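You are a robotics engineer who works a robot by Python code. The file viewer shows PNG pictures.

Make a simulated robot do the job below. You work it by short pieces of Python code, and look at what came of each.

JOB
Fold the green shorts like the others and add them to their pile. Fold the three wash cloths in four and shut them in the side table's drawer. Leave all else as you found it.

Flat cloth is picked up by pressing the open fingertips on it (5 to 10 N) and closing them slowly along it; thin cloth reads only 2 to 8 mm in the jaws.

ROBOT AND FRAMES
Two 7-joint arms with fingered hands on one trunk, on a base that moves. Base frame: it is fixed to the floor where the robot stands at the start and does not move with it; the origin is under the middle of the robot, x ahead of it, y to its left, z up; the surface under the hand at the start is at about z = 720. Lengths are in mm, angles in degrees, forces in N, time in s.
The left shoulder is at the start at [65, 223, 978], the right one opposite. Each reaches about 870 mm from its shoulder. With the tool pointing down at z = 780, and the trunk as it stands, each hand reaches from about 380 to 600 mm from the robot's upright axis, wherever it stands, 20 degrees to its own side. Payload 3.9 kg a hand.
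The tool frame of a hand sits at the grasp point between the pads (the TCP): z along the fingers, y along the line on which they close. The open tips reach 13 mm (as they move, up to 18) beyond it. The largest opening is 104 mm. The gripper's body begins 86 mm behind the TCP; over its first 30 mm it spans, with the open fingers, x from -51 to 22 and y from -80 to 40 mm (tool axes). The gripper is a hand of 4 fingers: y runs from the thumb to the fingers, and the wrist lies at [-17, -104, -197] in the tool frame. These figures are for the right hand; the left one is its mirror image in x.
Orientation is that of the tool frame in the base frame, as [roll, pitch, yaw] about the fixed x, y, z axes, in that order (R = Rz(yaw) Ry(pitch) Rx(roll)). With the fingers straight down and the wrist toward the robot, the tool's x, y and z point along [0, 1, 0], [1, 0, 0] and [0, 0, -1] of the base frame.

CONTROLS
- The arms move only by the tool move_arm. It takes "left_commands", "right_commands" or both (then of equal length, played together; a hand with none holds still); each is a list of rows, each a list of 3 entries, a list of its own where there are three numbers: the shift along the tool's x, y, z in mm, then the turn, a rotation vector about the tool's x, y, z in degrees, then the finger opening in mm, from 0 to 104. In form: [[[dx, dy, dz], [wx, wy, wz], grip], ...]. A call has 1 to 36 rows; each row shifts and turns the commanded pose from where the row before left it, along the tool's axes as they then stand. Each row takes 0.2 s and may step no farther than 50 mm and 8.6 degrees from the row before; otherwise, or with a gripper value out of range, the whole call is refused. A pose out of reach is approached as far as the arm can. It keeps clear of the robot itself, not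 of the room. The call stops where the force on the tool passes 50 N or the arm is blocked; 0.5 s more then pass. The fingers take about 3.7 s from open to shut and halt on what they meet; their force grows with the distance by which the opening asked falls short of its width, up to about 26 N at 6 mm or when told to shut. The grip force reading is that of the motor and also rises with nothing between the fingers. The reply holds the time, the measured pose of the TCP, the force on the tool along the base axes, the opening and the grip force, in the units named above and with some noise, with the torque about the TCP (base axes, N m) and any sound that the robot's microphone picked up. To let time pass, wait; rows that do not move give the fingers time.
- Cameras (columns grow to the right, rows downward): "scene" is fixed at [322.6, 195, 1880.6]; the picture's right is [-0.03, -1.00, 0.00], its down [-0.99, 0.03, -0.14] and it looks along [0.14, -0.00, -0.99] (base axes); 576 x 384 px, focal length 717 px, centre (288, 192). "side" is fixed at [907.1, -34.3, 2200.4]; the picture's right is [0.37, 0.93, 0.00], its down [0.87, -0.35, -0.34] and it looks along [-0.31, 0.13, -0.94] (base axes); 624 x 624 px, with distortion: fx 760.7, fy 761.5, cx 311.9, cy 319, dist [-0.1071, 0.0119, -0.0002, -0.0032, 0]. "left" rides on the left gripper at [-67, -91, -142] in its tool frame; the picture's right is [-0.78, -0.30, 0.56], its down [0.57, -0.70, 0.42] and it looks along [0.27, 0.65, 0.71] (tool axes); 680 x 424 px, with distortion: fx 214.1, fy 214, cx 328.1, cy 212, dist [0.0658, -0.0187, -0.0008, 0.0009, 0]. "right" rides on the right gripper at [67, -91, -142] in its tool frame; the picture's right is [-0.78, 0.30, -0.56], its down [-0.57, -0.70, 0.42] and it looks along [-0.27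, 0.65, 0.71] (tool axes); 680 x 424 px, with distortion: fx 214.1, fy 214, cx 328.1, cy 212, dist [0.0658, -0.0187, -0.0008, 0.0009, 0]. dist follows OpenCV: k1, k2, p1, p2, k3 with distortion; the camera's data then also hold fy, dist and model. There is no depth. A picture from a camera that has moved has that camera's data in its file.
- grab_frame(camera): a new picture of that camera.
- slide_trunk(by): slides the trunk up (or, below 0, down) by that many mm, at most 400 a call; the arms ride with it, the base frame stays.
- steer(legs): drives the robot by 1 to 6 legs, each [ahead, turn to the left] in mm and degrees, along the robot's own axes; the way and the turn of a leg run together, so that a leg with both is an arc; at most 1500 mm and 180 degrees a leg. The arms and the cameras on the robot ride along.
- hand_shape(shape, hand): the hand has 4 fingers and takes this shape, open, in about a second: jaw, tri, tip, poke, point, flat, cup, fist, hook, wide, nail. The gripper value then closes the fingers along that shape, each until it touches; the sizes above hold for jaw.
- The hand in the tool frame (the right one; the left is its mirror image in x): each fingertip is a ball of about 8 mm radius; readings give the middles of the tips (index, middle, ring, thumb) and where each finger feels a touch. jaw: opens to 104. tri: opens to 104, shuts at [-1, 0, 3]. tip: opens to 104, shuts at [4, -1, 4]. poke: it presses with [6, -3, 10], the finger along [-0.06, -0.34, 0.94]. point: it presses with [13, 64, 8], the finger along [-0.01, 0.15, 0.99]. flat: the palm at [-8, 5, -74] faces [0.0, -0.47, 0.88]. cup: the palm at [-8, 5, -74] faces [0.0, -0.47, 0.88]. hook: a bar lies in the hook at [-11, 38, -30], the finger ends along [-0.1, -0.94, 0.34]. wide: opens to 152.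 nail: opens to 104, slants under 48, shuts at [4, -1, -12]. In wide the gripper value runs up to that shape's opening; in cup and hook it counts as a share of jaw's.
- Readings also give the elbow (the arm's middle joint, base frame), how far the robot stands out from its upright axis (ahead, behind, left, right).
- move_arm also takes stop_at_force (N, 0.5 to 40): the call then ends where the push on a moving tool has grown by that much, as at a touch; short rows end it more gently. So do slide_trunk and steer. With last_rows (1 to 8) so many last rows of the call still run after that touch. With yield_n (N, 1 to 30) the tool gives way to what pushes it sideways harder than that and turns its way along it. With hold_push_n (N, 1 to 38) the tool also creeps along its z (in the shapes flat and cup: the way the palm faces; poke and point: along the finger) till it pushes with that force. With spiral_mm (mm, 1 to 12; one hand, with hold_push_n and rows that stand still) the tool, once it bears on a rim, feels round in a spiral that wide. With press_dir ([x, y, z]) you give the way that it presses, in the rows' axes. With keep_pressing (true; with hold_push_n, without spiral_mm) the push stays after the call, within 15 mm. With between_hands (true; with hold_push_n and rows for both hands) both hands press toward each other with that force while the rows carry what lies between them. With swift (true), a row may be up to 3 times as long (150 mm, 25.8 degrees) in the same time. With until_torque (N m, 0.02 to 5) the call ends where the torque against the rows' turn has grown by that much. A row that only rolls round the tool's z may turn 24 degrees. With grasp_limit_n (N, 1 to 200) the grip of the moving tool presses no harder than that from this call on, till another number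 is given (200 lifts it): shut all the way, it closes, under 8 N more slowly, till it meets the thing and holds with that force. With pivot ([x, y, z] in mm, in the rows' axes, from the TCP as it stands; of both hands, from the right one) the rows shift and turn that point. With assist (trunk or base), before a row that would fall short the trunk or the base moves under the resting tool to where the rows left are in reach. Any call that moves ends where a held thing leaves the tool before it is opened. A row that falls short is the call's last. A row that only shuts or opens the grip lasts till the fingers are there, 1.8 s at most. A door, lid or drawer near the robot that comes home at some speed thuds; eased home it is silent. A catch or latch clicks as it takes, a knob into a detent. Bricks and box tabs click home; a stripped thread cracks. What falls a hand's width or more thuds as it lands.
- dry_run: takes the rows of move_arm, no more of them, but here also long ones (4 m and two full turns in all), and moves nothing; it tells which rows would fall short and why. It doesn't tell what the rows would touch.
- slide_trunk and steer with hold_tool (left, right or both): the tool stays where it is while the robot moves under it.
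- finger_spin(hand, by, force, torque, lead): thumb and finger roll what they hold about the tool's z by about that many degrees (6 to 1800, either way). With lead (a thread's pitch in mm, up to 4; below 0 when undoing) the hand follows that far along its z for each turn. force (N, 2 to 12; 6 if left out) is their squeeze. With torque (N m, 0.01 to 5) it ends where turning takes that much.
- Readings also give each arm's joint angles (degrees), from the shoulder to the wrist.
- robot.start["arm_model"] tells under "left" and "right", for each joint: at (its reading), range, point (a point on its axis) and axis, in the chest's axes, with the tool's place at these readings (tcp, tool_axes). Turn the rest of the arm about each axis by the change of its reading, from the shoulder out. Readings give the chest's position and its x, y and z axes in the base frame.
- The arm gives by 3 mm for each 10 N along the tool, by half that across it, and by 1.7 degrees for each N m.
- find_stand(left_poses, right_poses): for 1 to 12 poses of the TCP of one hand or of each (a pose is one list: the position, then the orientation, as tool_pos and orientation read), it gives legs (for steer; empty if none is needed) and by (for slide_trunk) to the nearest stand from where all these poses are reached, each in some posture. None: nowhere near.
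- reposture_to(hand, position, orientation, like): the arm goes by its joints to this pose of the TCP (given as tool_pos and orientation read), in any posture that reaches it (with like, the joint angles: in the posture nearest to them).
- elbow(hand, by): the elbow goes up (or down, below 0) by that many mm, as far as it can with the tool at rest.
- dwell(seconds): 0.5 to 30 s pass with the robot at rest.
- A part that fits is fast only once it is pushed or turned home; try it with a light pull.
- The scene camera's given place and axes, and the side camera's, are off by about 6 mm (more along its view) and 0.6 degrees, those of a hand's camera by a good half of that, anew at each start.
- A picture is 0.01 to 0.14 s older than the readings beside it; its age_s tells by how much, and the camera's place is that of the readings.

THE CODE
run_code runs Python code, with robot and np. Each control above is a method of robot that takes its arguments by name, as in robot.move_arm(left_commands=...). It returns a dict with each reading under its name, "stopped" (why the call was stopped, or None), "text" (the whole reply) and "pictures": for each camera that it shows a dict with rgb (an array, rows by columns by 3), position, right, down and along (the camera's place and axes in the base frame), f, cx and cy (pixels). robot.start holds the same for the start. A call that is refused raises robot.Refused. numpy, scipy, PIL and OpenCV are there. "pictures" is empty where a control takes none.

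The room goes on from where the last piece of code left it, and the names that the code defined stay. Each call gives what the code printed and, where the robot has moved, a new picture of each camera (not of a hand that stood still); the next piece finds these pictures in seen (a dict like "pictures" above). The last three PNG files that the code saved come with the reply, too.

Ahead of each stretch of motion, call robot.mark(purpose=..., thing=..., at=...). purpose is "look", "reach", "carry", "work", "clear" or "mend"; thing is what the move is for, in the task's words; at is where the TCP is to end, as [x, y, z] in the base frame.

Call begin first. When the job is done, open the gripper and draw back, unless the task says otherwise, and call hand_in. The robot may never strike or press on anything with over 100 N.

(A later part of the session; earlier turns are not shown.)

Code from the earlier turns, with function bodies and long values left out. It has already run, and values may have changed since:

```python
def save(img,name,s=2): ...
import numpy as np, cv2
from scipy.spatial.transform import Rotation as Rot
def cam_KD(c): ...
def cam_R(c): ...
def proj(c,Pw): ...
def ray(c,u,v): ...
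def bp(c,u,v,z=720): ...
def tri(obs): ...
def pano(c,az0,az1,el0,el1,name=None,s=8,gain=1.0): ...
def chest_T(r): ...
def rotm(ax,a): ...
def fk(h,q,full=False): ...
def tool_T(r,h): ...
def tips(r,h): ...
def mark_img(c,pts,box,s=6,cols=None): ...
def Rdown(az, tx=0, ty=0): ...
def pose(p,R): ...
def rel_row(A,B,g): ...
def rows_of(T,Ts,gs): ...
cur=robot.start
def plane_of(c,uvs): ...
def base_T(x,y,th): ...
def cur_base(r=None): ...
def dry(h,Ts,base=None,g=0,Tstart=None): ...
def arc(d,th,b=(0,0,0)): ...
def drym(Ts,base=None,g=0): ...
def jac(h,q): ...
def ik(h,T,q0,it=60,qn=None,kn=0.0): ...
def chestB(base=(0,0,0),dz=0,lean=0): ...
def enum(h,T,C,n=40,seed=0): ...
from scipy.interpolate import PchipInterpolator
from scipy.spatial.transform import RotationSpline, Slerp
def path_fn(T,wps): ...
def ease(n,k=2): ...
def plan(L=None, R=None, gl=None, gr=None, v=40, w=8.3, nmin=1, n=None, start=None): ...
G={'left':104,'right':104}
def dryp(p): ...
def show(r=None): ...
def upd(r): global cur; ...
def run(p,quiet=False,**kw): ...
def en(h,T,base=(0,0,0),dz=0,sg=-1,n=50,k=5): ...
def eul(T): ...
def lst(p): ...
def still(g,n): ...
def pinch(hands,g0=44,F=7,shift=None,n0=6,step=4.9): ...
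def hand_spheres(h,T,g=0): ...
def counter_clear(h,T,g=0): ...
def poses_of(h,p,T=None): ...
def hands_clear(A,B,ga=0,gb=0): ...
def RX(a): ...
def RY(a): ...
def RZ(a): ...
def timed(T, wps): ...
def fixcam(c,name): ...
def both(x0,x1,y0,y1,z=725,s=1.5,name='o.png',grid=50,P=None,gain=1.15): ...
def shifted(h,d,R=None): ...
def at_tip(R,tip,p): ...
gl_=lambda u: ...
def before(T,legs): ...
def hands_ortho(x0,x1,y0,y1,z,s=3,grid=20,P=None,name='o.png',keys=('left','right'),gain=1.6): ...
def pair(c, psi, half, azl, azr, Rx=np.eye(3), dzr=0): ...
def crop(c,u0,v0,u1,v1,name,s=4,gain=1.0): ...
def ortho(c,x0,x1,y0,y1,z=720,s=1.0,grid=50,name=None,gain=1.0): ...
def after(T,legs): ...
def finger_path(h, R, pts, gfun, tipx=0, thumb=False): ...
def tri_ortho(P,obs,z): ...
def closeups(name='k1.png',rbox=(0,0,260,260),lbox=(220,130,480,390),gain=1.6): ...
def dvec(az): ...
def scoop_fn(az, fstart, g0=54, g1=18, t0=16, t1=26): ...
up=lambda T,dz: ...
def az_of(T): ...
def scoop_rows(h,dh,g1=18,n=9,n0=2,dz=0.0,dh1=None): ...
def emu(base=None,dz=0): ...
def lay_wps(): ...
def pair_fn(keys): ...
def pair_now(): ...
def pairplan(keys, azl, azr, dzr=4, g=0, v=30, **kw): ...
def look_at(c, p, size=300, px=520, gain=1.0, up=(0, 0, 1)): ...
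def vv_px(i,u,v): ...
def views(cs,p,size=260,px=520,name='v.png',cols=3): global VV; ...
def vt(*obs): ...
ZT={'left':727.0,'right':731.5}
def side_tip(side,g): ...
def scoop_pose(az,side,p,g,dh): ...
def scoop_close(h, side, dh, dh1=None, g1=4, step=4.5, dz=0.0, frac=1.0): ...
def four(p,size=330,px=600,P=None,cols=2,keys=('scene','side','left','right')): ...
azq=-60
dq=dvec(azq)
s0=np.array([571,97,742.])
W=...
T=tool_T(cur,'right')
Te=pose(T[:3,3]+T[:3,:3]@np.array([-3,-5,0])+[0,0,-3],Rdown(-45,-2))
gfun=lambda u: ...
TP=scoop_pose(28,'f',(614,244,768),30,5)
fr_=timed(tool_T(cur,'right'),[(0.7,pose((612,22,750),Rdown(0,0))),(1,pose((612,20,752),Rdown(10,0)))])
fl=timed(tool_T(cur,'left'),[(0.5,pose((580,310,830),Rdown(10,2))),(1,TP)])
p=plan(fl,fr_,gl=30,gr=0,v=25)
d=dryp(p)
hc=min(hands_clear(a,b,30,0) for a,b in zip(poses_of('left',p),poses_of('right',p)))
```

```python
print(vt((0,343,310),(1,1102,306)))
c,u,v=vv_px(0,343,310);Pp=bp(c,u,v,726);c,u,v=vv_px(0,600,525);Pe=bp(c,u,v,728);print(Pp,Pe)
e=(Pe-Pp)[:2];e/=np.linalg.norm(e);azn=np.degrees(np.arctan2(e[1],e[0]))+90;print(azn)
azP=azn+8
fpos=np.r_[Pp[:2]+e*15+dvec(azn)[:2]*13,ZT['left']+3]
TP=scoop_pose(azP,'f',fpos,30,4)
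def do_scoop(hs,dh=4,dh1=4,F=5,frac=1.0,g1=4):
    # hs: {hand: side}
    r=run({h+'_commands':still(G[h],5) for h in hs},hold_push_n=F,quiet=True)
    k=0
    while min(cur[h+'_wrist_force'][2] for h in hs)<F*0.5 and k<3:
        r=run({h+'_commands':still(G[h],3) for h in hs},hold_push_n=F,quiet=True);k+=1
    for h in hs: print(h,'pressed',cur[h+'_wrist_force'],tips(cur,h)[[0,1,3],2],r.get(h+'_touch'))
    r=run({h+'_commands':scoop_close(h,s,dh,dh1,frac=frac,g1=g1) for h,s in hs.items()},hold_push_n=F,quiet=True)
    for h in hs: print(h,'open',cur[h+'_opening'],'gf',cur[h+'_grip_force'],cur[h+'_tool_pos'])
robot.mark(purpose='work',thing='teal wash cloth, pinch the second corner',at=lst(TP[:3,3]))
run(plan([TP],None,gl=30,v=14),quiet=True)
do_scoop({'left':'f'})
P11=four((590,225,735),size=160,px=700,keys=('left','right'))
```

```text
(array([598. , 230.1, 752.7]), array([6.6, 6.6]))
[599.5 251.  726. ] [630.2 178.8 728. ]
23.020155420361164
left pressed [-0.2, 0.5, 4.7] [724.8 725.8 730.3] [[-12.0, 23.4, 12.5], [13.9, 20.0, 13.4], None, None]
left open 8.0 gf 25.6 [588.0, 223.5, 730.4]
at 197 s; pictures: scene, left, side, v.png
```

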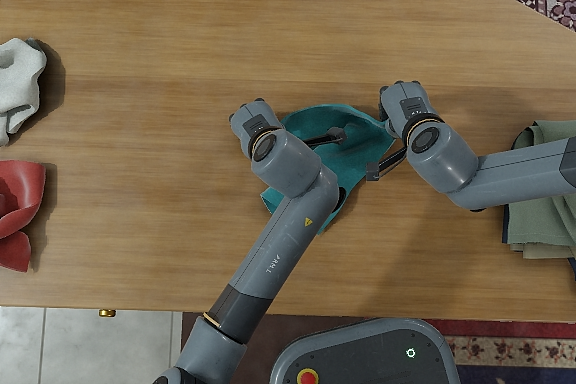

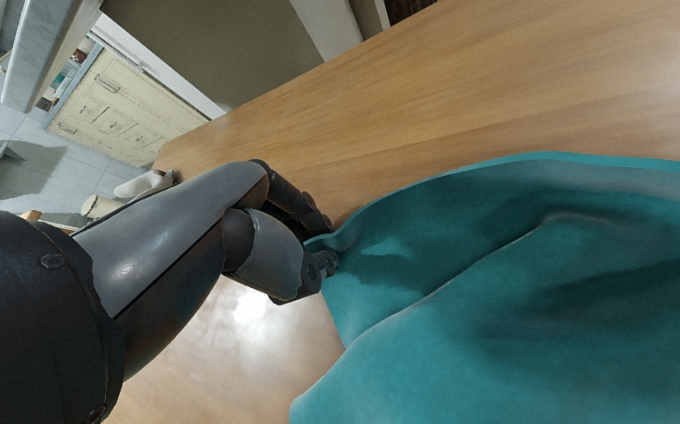

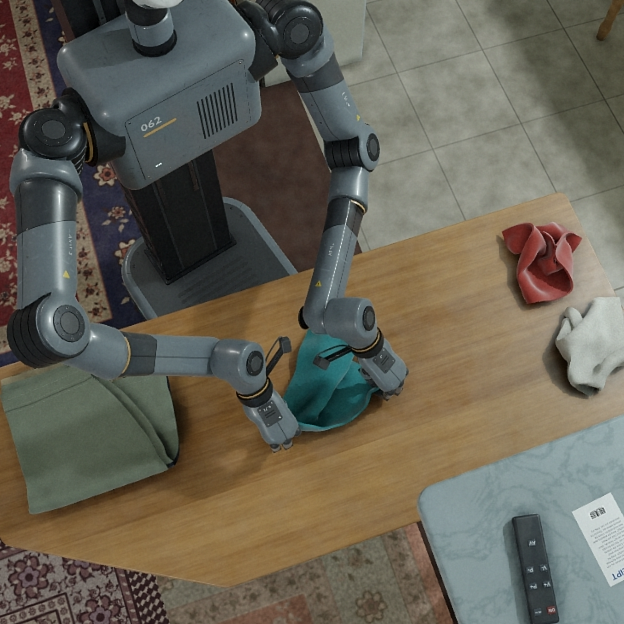

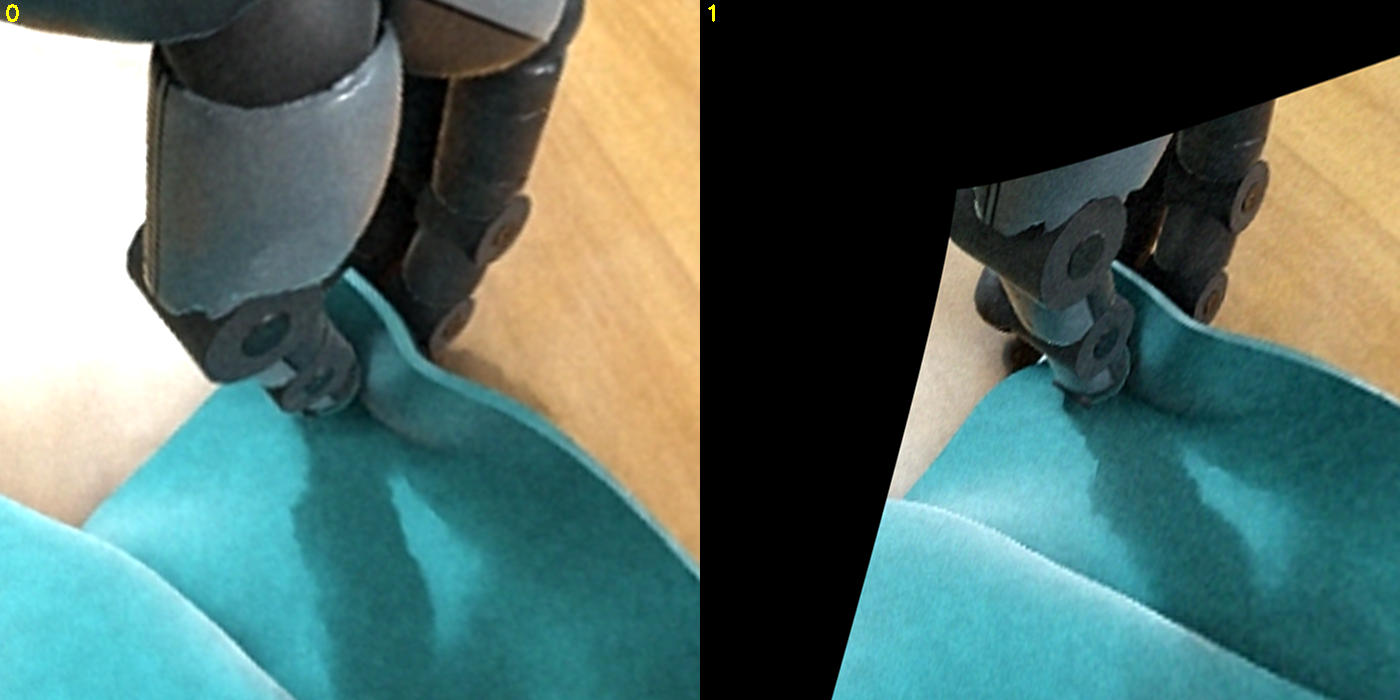

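```python
def pairmove(keys,v=28,g=0,dzr=4,**kw):
    # keys: (centre,psi,half,tilt,toe); rotations slerped from the present ones
    a=tool_T(cur,'left');b=tool_T(cur,'right');c,psi,half,t=pair_now()
    K=np.array([np.r_[c,psi,half,b[2,3]-a[2,3]]]+[np.r_[k[0],k[1],k[2],dzr] for k in keys],float)
    PP=[(a,b)]+[pair(k[0],k[1],k[2],-k[4],k[4],RY(k[3])) for k in keys]
    seg=[max(np.linalg.norm(K[i+1,:3]-K[i,:3])+abs(np.radians(K[i+1,3]-K[i,3]))*half*0.5,max(np.degrees(Rot.from_matrix(PP[i][j][:3,:3].T@PP[i+1][j][:3,:3]).magnitude()) for j in(0,1))*3.5,1) for i in range(len(K)-1)]
    s=np.r_[0,np.cumsum(seg)];s/=s[-1];fp=PchipInterpolator(s,K)
    def f(i):
        fr=Slerp(s,Rot.from_matrix([p[i][:3,:3] for p in PP]))
        def ff(u):
            u=np.clip(u,0,1);k=fp(u);return pose(pair(k[:3],k[3],k[4],0,0,np.eye(3),k[5])[i][:3,3],fr(u).as_matrix())
        return ff
    return plan(f(0),f(1),gl=g,gr=g,v=v,**kw)
p=pairmove([((560,120,840),5,107,5,-3),((470,118,1000),4,108,8,0)]);d=dryp(p);print(d)
if 'every' in d[1]:
    robot.mark(purpose='work',thing='teal wash cloth, spread it',at=[462,226,1000])
    run(p)
    P11=four((470,118,880),size=380,px=600)
```

```text
(13, 'every row is in reach')
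t 201.0 stopped None base [35.9, -0.6, 12.2] chest z 1184.4
l [464.2, 226.3, 998.0] az 4 z [-0.15, -0.01, -0.99] F [0.0, -0.2, 0.2] open 5.3 gf 26.2 q [29, 32, -29, 136, 31, -115, 48] el [198, 391, 978]
r [479.3, 12.1, 1004.0] az 4 z [-0.14, -0.02, -0.99] F [0.0, 0.0, -0.8] open 0.0 gf 25.7 q [48, 61, -48, 146, 51, -103, 90] el [388, -370, 1114]
   left joints allow a turn about the tool's z of : [230.0, -60.0]
   right joints allow a turn about the tool's z of : [120.0, -260.0]
at 202 s; pictures: scene, right, left, side, v.png
```

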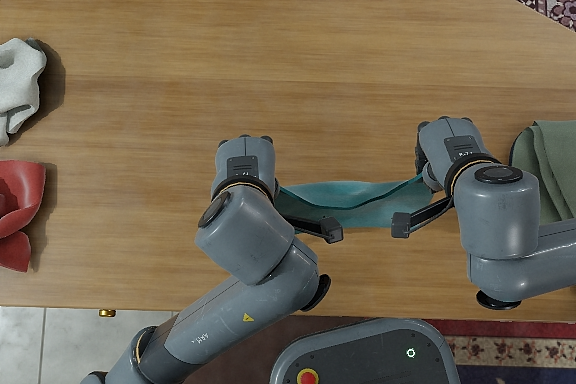

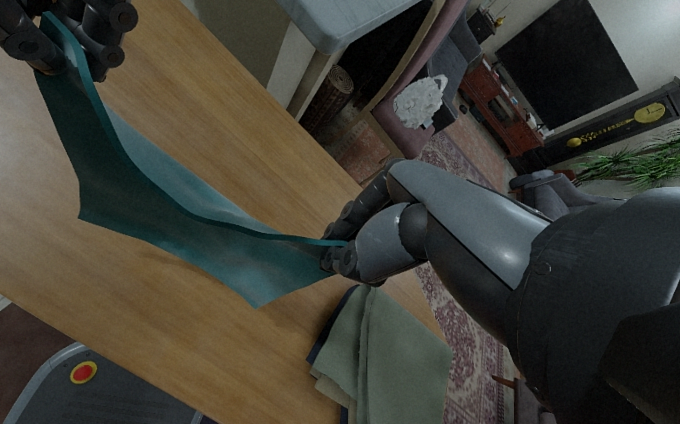

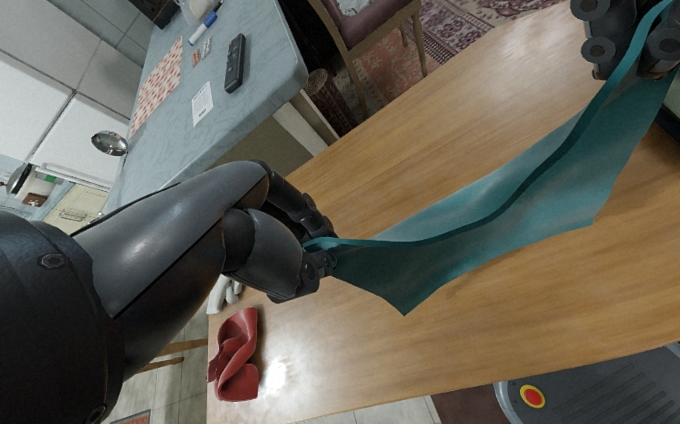

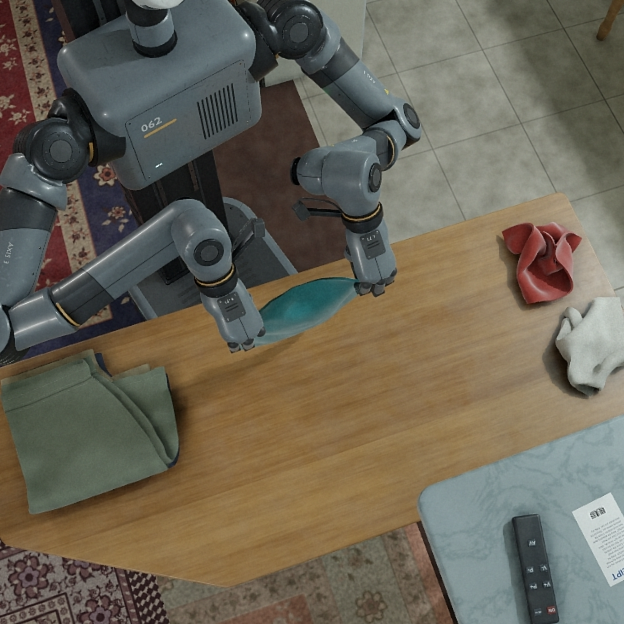

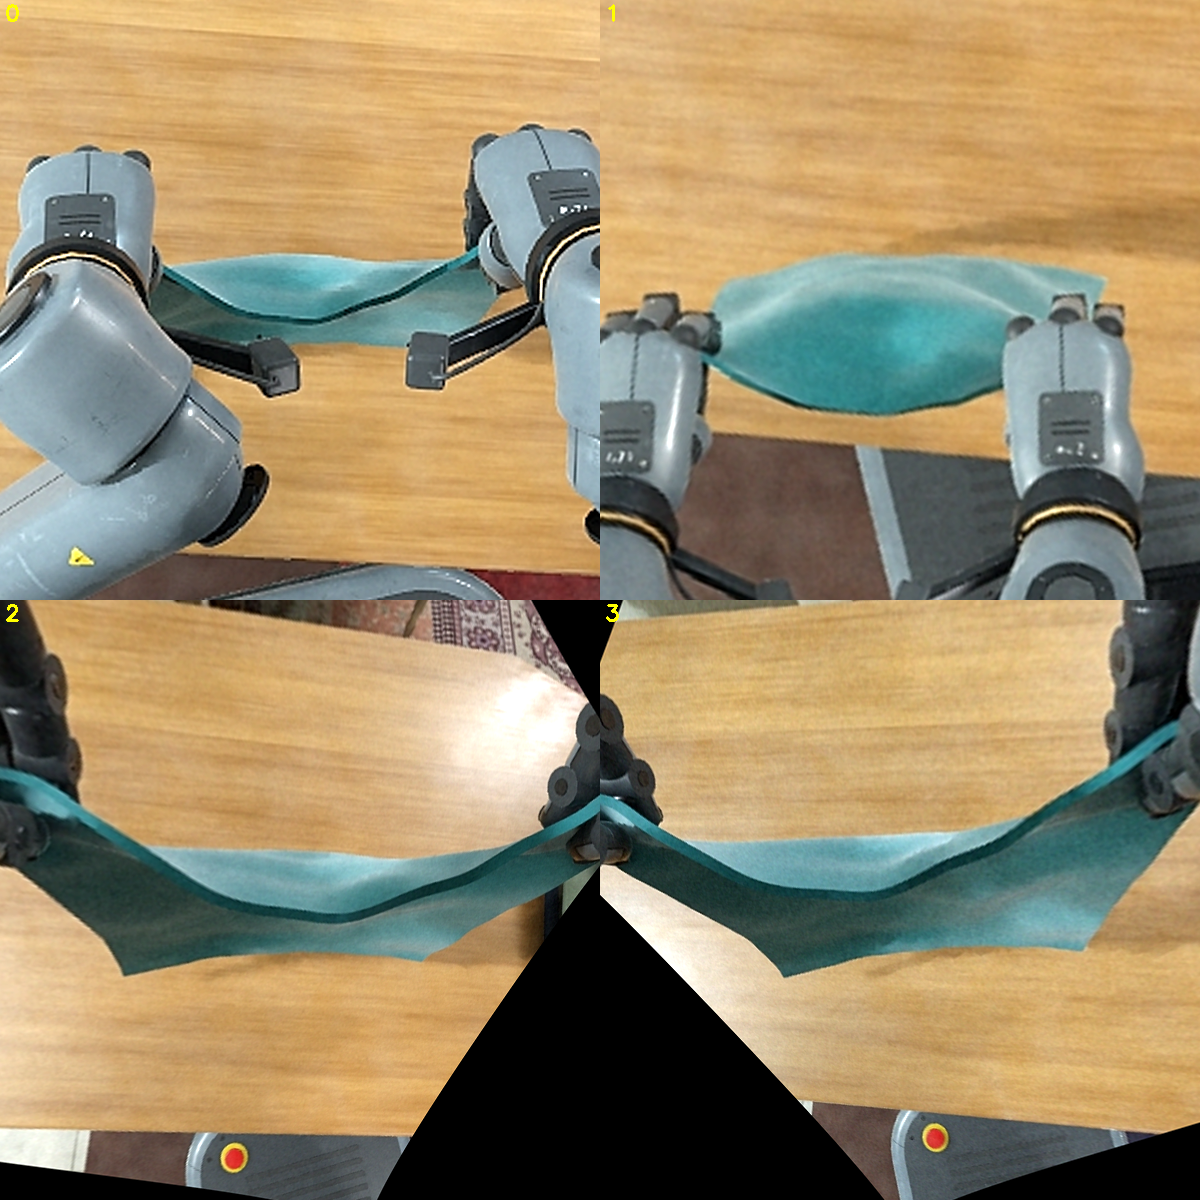

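```python
a=vt((2,126,976),(3,785,977));b=vt((2,424,961),(3,1085,949));print(a,b,np.linalg.norm(a[0]-b[0]))
zb=min(a[0][2],b[0][2]);zt=cur['left_tool_pos'][2]-(zb-722);print('touchdown tcp z',zt)
keys=[((462,118,zt+6),4,113,6,0),((520,122,zt-45),4,114,10,0),((610,128,zt-112),4,114,14,0)]
p=pairmove(keys,v=22);d=dryp(p);print(d)
if 'every' in d[1] and 940<zt<1000:
    robot.mark(purpose='work',thing='teal wash cloth, lay the lower half down',at=[602,242,zt-112])
    run(p)
    P11=four((530,122,760),size=380,px=600)
```

```text
(array([432.8, 257.3, 723.6]), array([0., 0.])) (array([452.9, -28.1, 723. ]), array([2.4, 2.4])) 286.10754970814736
touchdown tcp z 997.0
(14, 'right hand would fall short: row 1 (row 1: joint 4, 6 at its end (1 is at the shoulder); short by 4.0 mm and 0.0 degrees; another posture of the arm reaches the last pose; with assist the robot looks for a place from which the rows are in reach)')
at 203 s; pictures: scene, side
```

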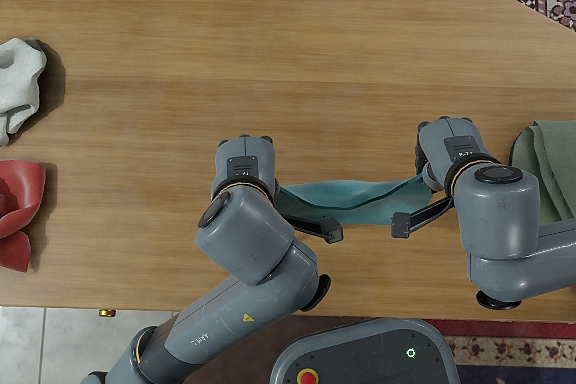

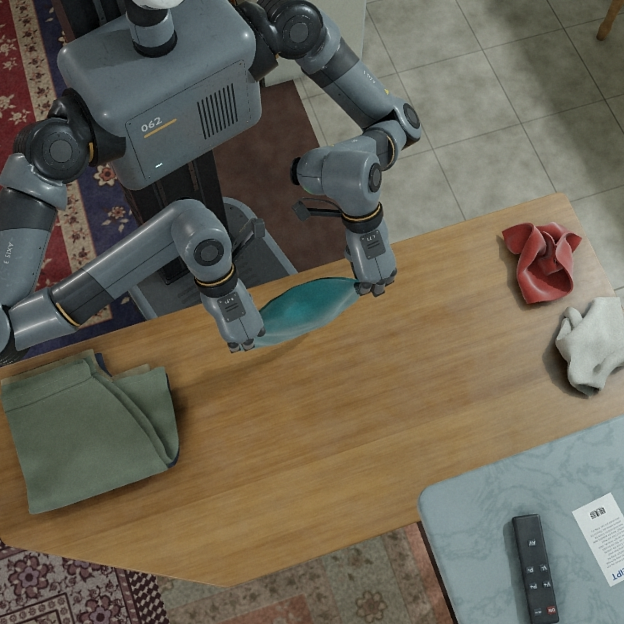

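```python
keys=[((525,120,960),4,119,10,0),((622,126,878),4,122,14,0)]
p=pairmove(keys,v=20);d=dryp(p);print(d)
if 'every' in d[1]:
    robot.mark(purpose='work',thing='teal wash cloth, lay the lower half down',at=[613,248,878])
    run(p)
    P11=four((530,122,740),size=380,px=600)
```

```text
(12, 'every row is in reach')
t 206.3 stopped None base [35.9, -0.6, 12.2] chest z 1184.5
l [614.7, 243.6, 878.0] az 4 z [-0.24, -0.02, -0.97] F [-0.4, -7.1, 0.0] open 3.4 gf 26.2 q [41, 27, -37, 93, 32, -89, 38] el [252, 367, 1003]
r [630.0, 6.4, 881.5] az 4 z [-0.24, -0.01, -0.97] F [0.1, 7.0, -0.6] open 0.0 gf 26.3 q [47, 52, -56, 108, 47, -80, 70] el [397, -337, 1081]
   left joints allow a turn about the tool's z of : [100.0, -50.0]
   right joints allow a turn about the tool's z of : [120.0, -140.0]
at 207 s; pictures: scene, right, left, side, v.png
```

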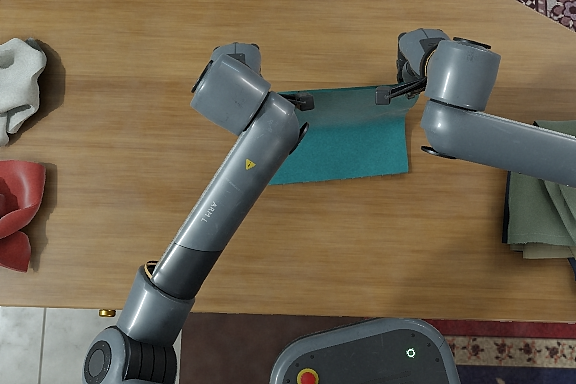

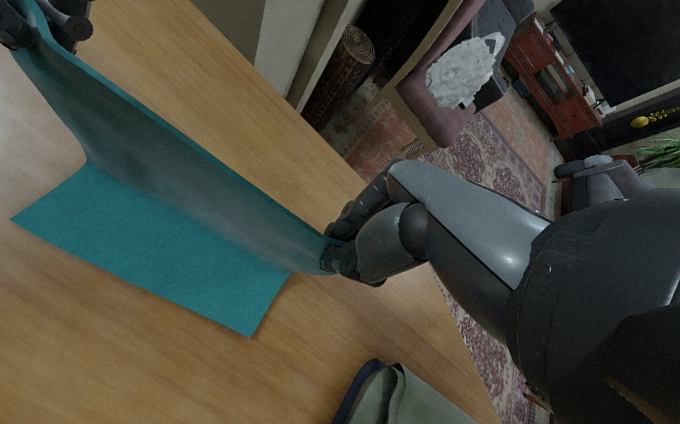

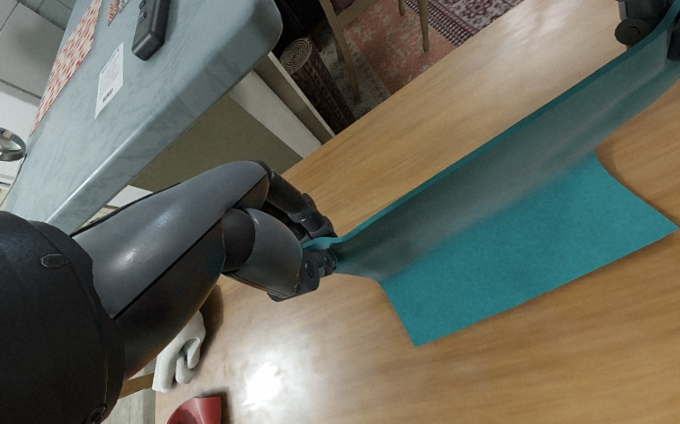

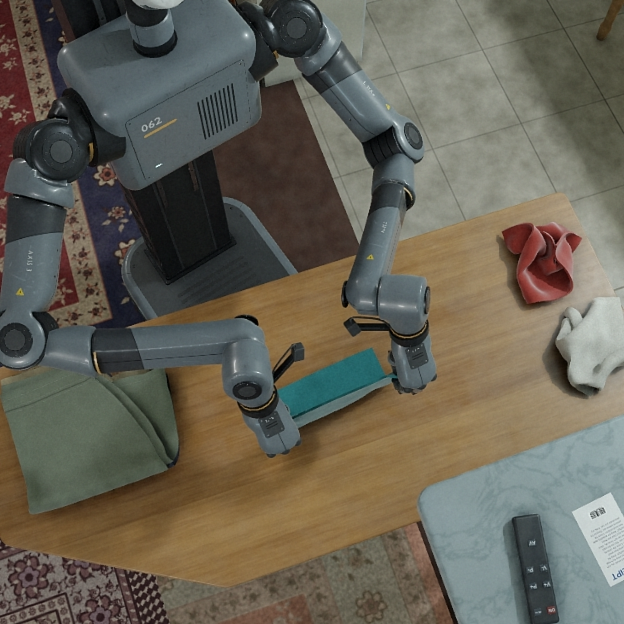

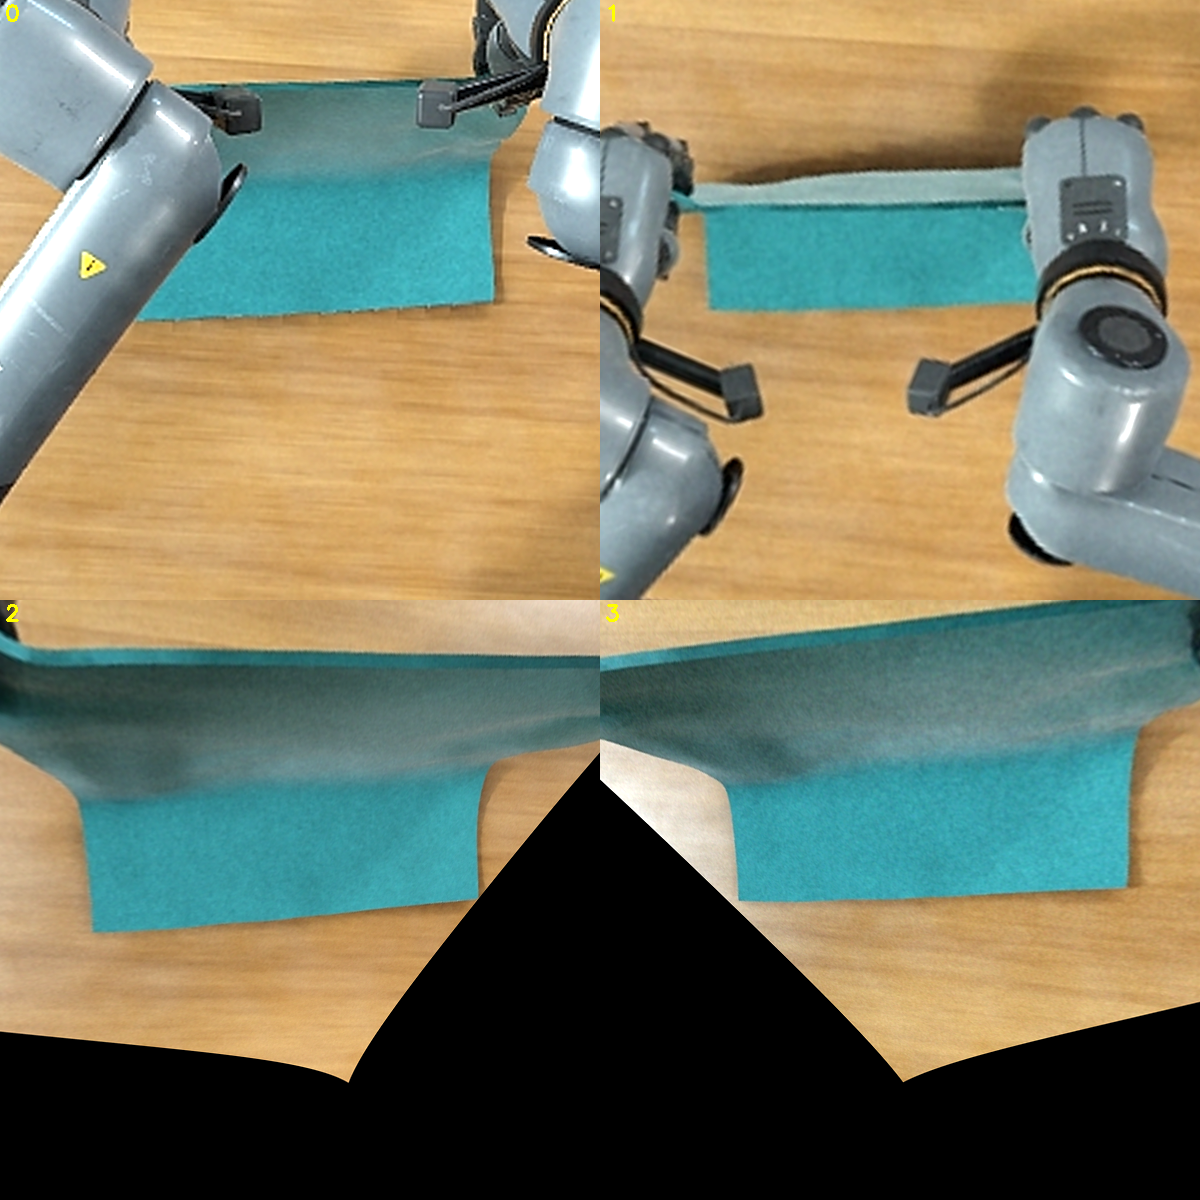

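```python
def onz(i,u,v,z=722):
    px=VV[i][5];c,a,b=vv_px(i,u%px,v%px);return bp(c,a,b,z)
print('L',onz(2,93,932),onz(3,740,901,726),onz(1,711,310))
print('R',onz(2,479,900),onz(3,1128,887,726),onz(0,494,302))
cL=onz(2,93,932);cR=onz(3,1128,887,726)
e=(cL-cR)[:2];side=np.linalg.norm(e);psi=np.degrees(np.arctan2(-e[0],e[1]));cm=(cL+cR)/2;print(side,psi,cm)
```

```text
L [510.2 251.2 722. ] [524.7 238.8 726. ] [515.4 247.1 722. ]
R [525.3 -11.5 722. ] [539.4 -16.7 726. ] [533.2  -5.2 722. ]
269.46621070528914 6.221563467148369 [524.8 117.2 724. ]
at 207 s; pictures: none, as the robot has not moved
```

```python
keys=[((622,125,840),4.3,116,5,0),((590,122,800),4.7,116,-8,0),((547,120,748),5,116,-20,0)]
p=pairmove(keys,v=16);d=dryp(p);print(d)
if 'every' in d[1]:
    robot.mark(purpose='work',thing='teal wash cloth, fold in half',at=[537,235,748])
    run(p)
    P11=four((570,120,735),size=360,px=600)
```

```text
(13, 'every row is in reach')
t 209.8 stopped None base [35.9, -0.6, 12.2] chest z 1184.8
l [536.1, 236.7, 747.8] az 5 z [0.34, 0.03, -0.94] F [0.6, -3.6, -0.4] open 2.1 gf 26.1 q [1, 29, -43, 103, -26, -44, 60] el [58, 359, 921]
r [555.4, 2.9, 752.6] az 5 z [0.33, 0.02, -0.94] F [0.8, 3.9, -1.0] open 0.0 gf 26.2 q [26, 50, -78, 109, -24, -69, 105] el [318, -364, 1003]
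   left joints allow a turn about the tool's z of : [350.0, -50.0]
   right joints allow a turn about the tool's z of : [110.0, -360.0]
at 210 s; pictures: scene, right, left, side, v.png
```

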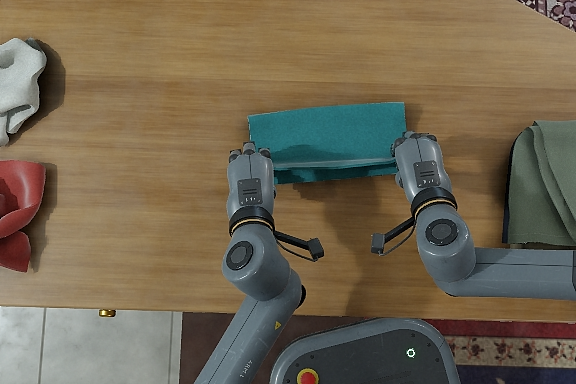

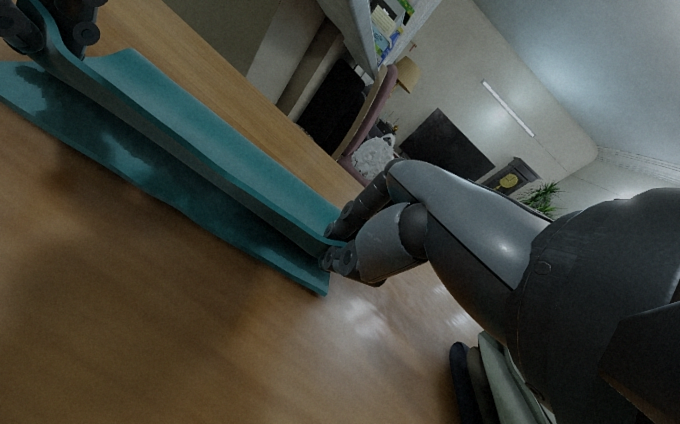

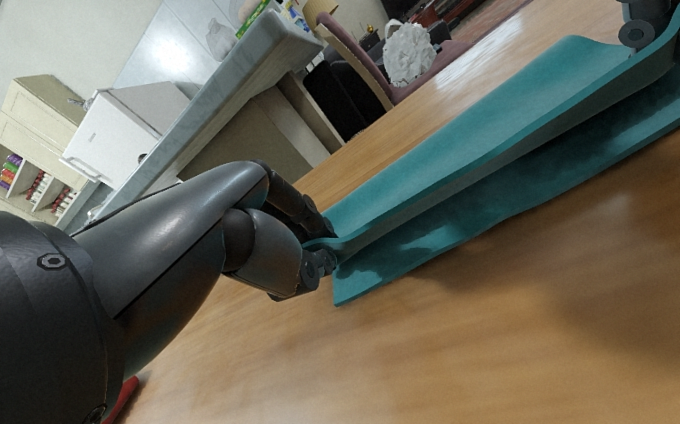

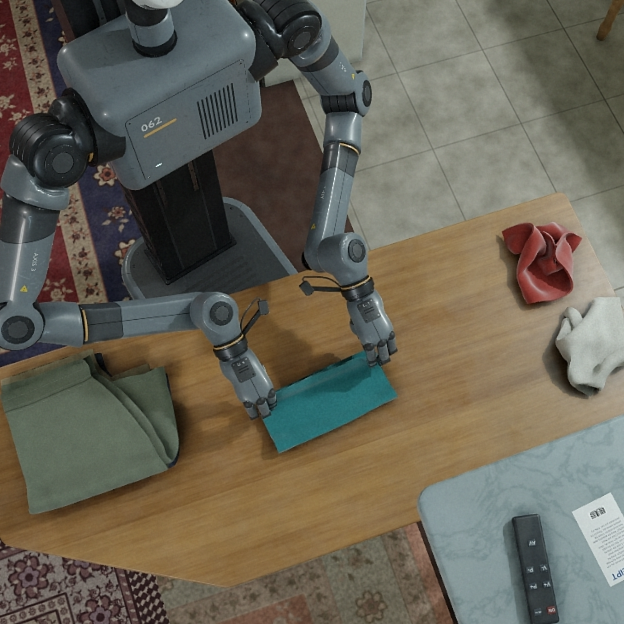

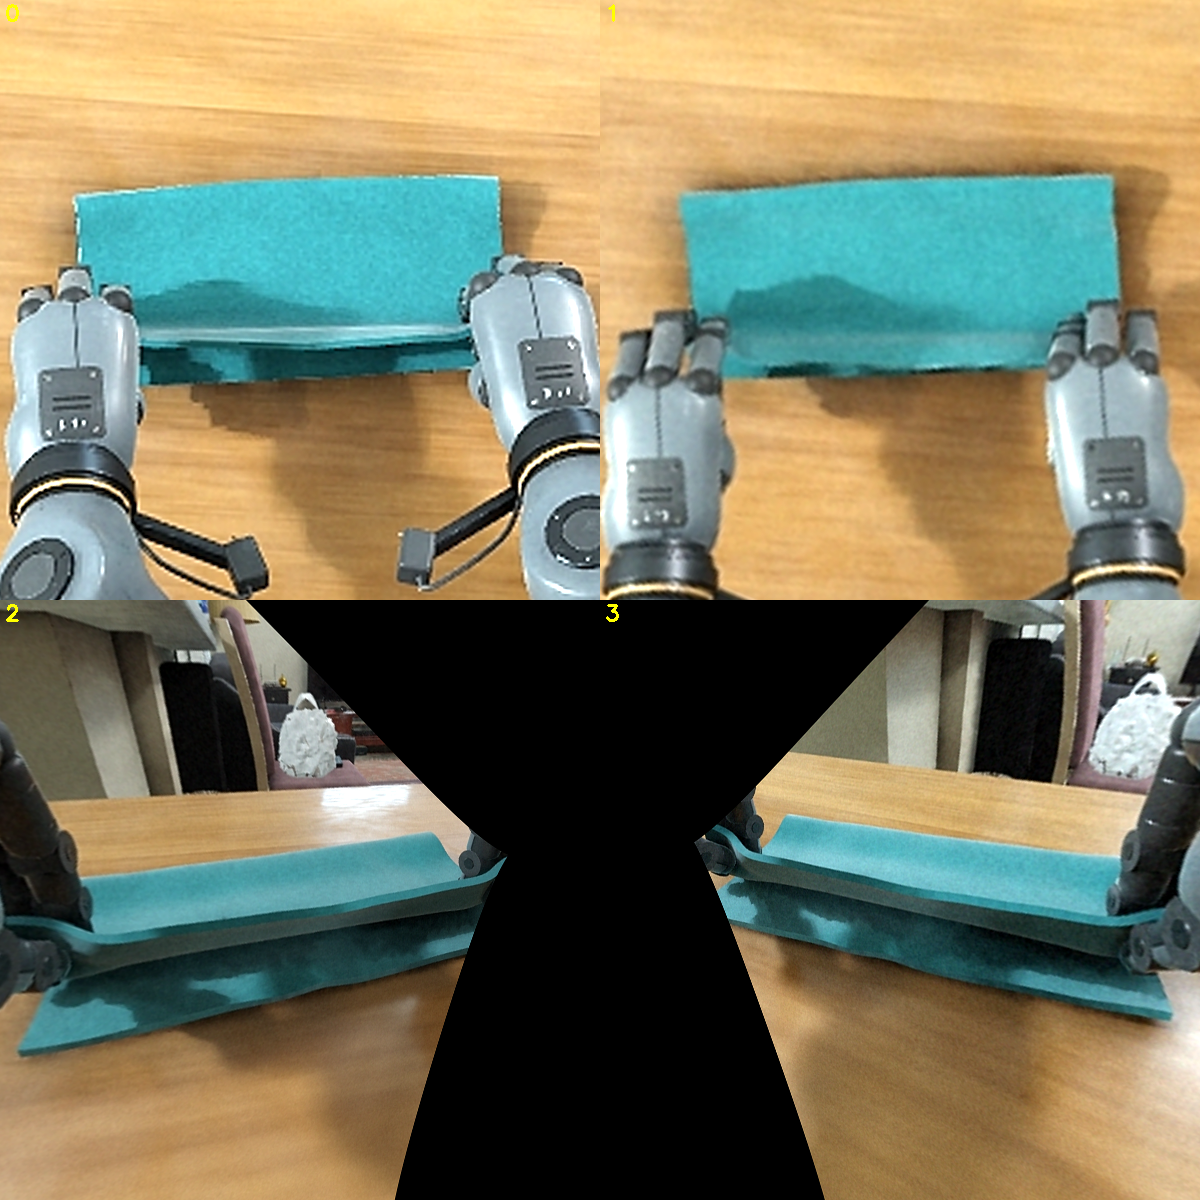

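```python
def release_back(hs,g1=36,back=22,n=8,tilt1=-3):
    fs={};gfun=lambda u:min(g1,6+(g1-6)*u/0.6)
    for h in hs:
        T=tool_T(cur,h);az=az_of(T);t0=np.degrees(np.arcsin(-T[2,1]));f0=T[:3,3]+T[:3,:3]@np.array([0,9,3.7]);d=dvec(az)
        fs[h]=finger_path(h,(lambda az,t0:(lambda u:Rdown(az,t0+(tilt1-t0)*min(1,u/0.6))))(az,t0),[(0,f0),(0.5,f0-d*4+[0,0,-1]),(0.8,f0-d*back*0.8+[0,0,2]),(1,f0-d*back+[0,0,18])],gfun)
    return plan(fs.get('left'),fs.get('right'),gl=gfun,gr=gfun,n=n)
robot.mark(purpose='clear',thing='teal wash cloth',at=[500,235,765])
run(release_back(['left','right']),quiet=True)
hR=scoop_pose(95,'f',(574,255,790),34,8)
fl=timed(tool_T(cur,'left'),[(0.3,shifted('left',[-8,45,50])),(1,pose((470,440,860),Rdown(-5)))])
fr_=timed(tool_T(cur,'right'),[(0.3,shifted('right',[5,15,45],Rdown(25))),(0.7,pose((555,125,815),Rdown(65,4))),(1,hR)])
p=plan(fl,fr_,gl=36,gr=34,v=30);d=dryp(p)
hc=min(hands_clear(a,b,36,34) for a,b in zip(poses_of('left',p),poses_of('right',p)));print(d,hc)
if 'every' in d[1] and hc>10:
    robot.mark(purpose='reach',thing='teal wash cloth, short end',at=lst(hR[:3,3]))
    run(p)
    P11={k:robot.grab_frame(camera=k)['pictures'][k] for k in('scene','side','left','right')}
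    hands_ortho(480,690,-40,300,728,s=2.3,P=P11,keys=('scene','right'),gain=1.4)
    four((575,235,730),size=200,px=600,P=P11,keys=('left','right'))
```

```text
(14, 'every row is in reach') 72.52581239222644
t 215.3 stopped None base [35.9, -0.6, 12.2] chest z 1184.6
l [470.6, 441.0, 861.1] az -5 z [-0.0, 0.01, -1.0] F [0.1, -0.1, 0.2] open 33.9 gf 0.0 q [-1, 67, -15, 122, 48, -55, 22] el [24, 497, 1064]
r [577.5, 230.3, 796.7] az 95 z [0.01, -0.13, -0.99] F [0.3, -0.1, -1.2] open 34.6 gf 0.1 q [69, 23, -79, 73, 88, -48, -24] el [443, -164, 1101]
   left joints allow a turn about the tool's z of : [200.0, -90.0]
   right joints allow a turn about the tool's z of : [140.0, -30.0]
at 215 s; pictures: scene, right, left, side, o.png, v.png
```

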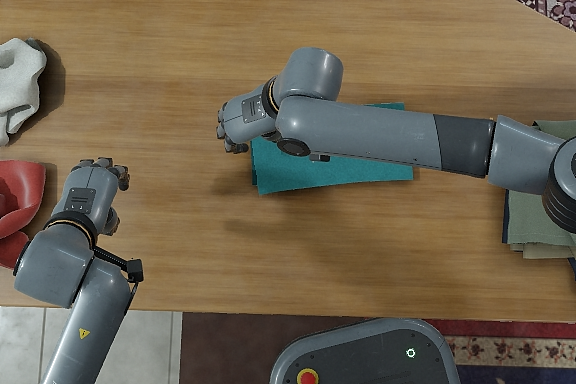

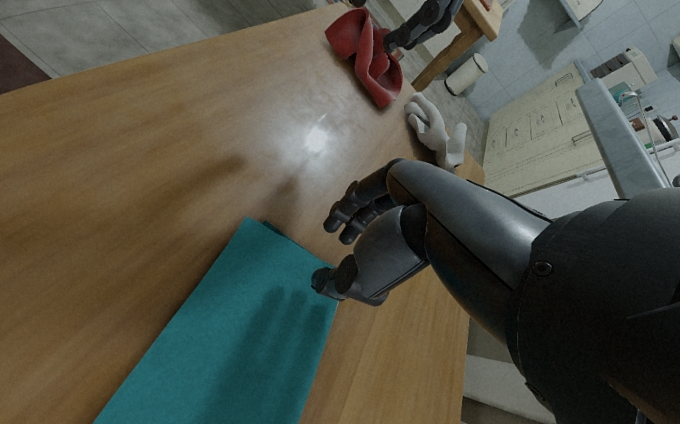

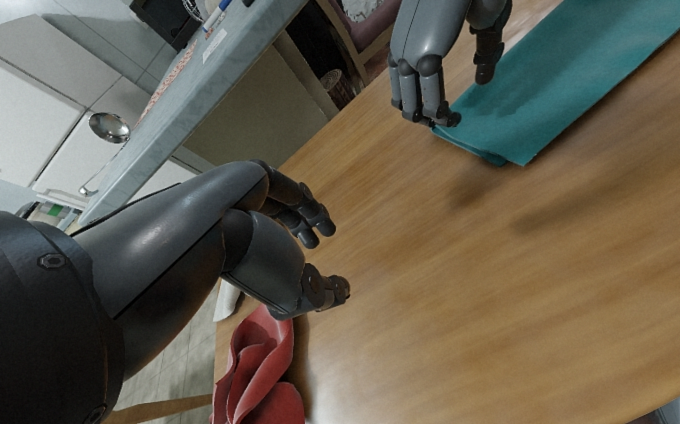

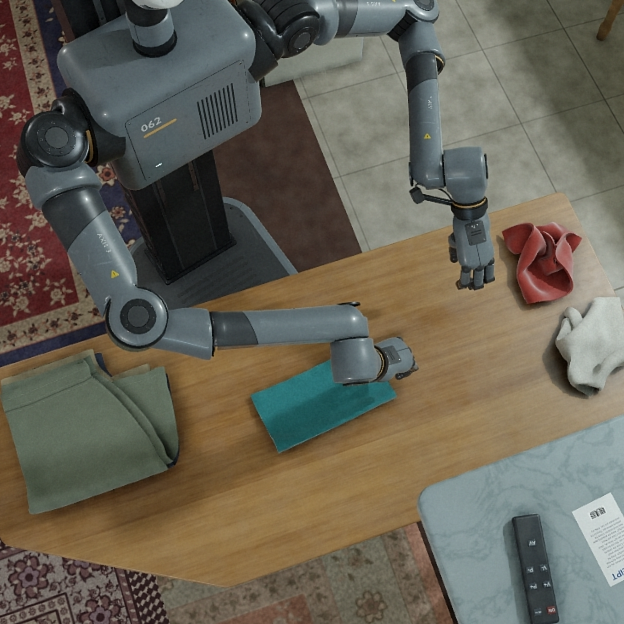

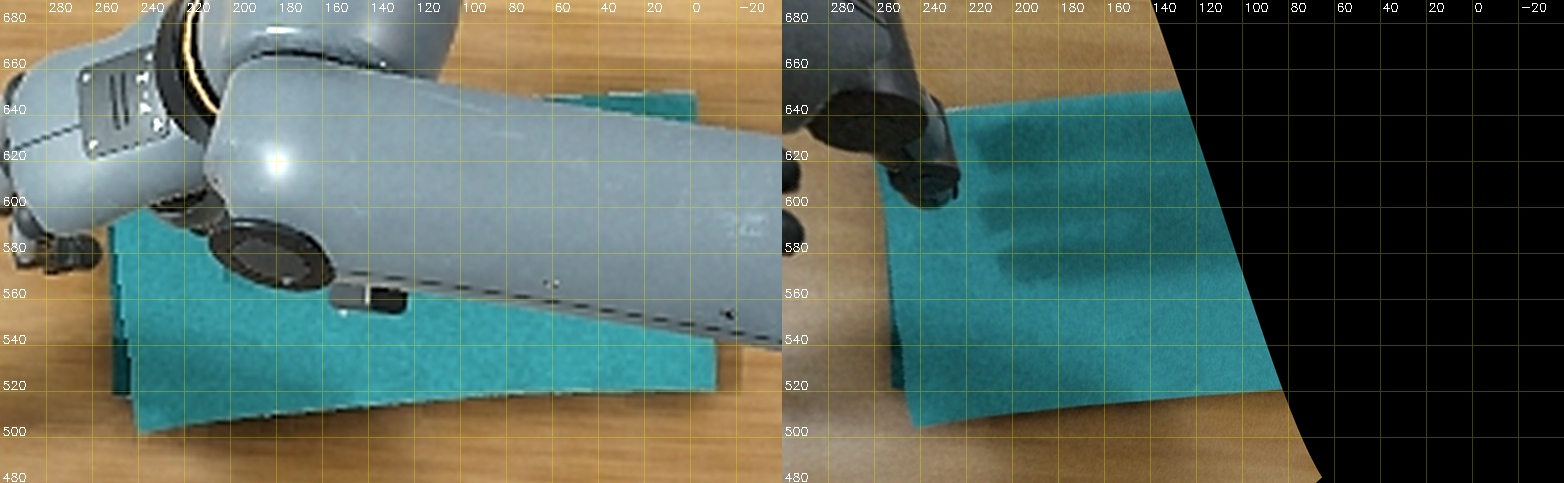

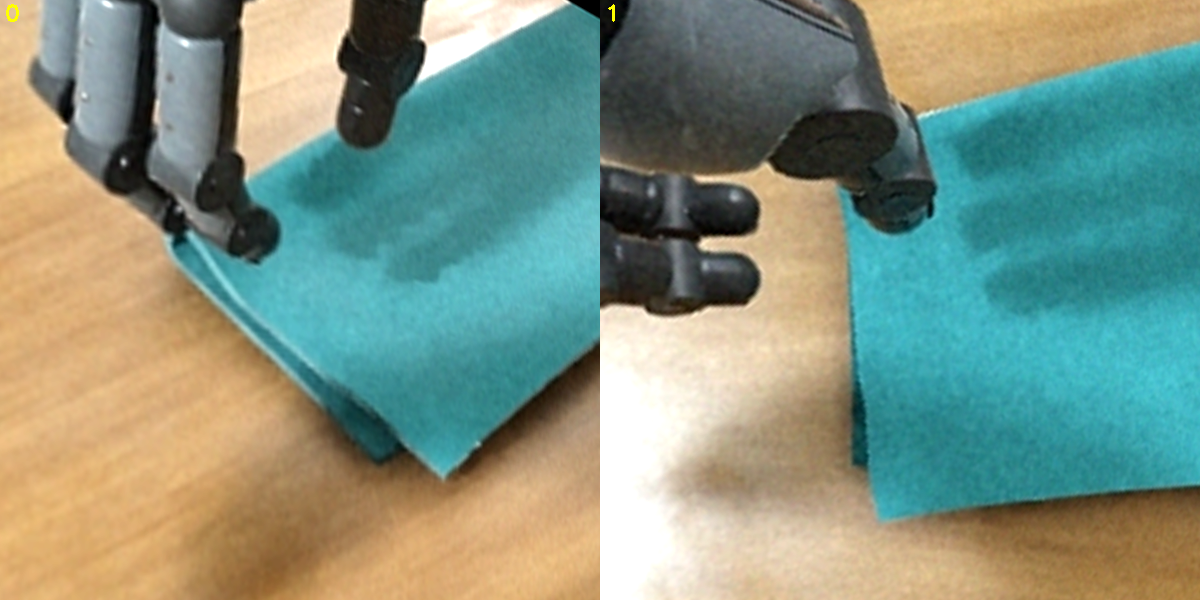

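```python
TR=scoop_pose(94,'f',(566,267,ZT['right']+3),34,7)
robot.mark(purpose='work',thing='teal wash cloth, pinch the short end',at=lst(TR[:3,3]))
run(plan(None,[up(TR,25),TR],gr=34,v=18),quiet=True)
do_scoop({'right':'f'},dh=7,dh1=7,g1=7)
if cur['right_grip_force']>20:
    robot.mark(purpose='work',thing='teal wash cloth, fold in four',at=[572,150,835])
    run(plan(None,[pose((569,205,790),Rdown(94,8)),pose((573,150,835),Rdown(94,0))],gr=0,v=18))
P11=four((575,150,770),size=280,px=600,keys=('left','right'))
```

```text
right pressed [-0.5, -0.8, 5.7] [732.4 731.8 738.7] [[12.1, 25.4, 13.0], None, None, None]
right open 9.1 gf 26.1 [568.1, 230.7, 737.7]
t 224.2 stopped None base [35.9, -0.6, 12.2] chest z 1184.8
l [470.4, 440.8, 861.0] az -5 z [-0.0, 0.01, -1.0] F [0.1, 0.1, 0.0] open 33.9 gf 0.0 q [-1, 67, -15, 122, 48, -55, 22] el [24, 496, 1064]
r [572.7, 148.5, 831.6] az 94 z [0.01, -0.0, -1.0] F [0.5, 0.0, -0.8] open 4.5 gf 25.6 q [64, 44, -75, 96, 90, -43, -25] el [438, -273, 1116]
   right joints allow a turn about the tool's z of : [190.0, -80.0]
at 224 s; pictures: scene, right, side, v.png
```

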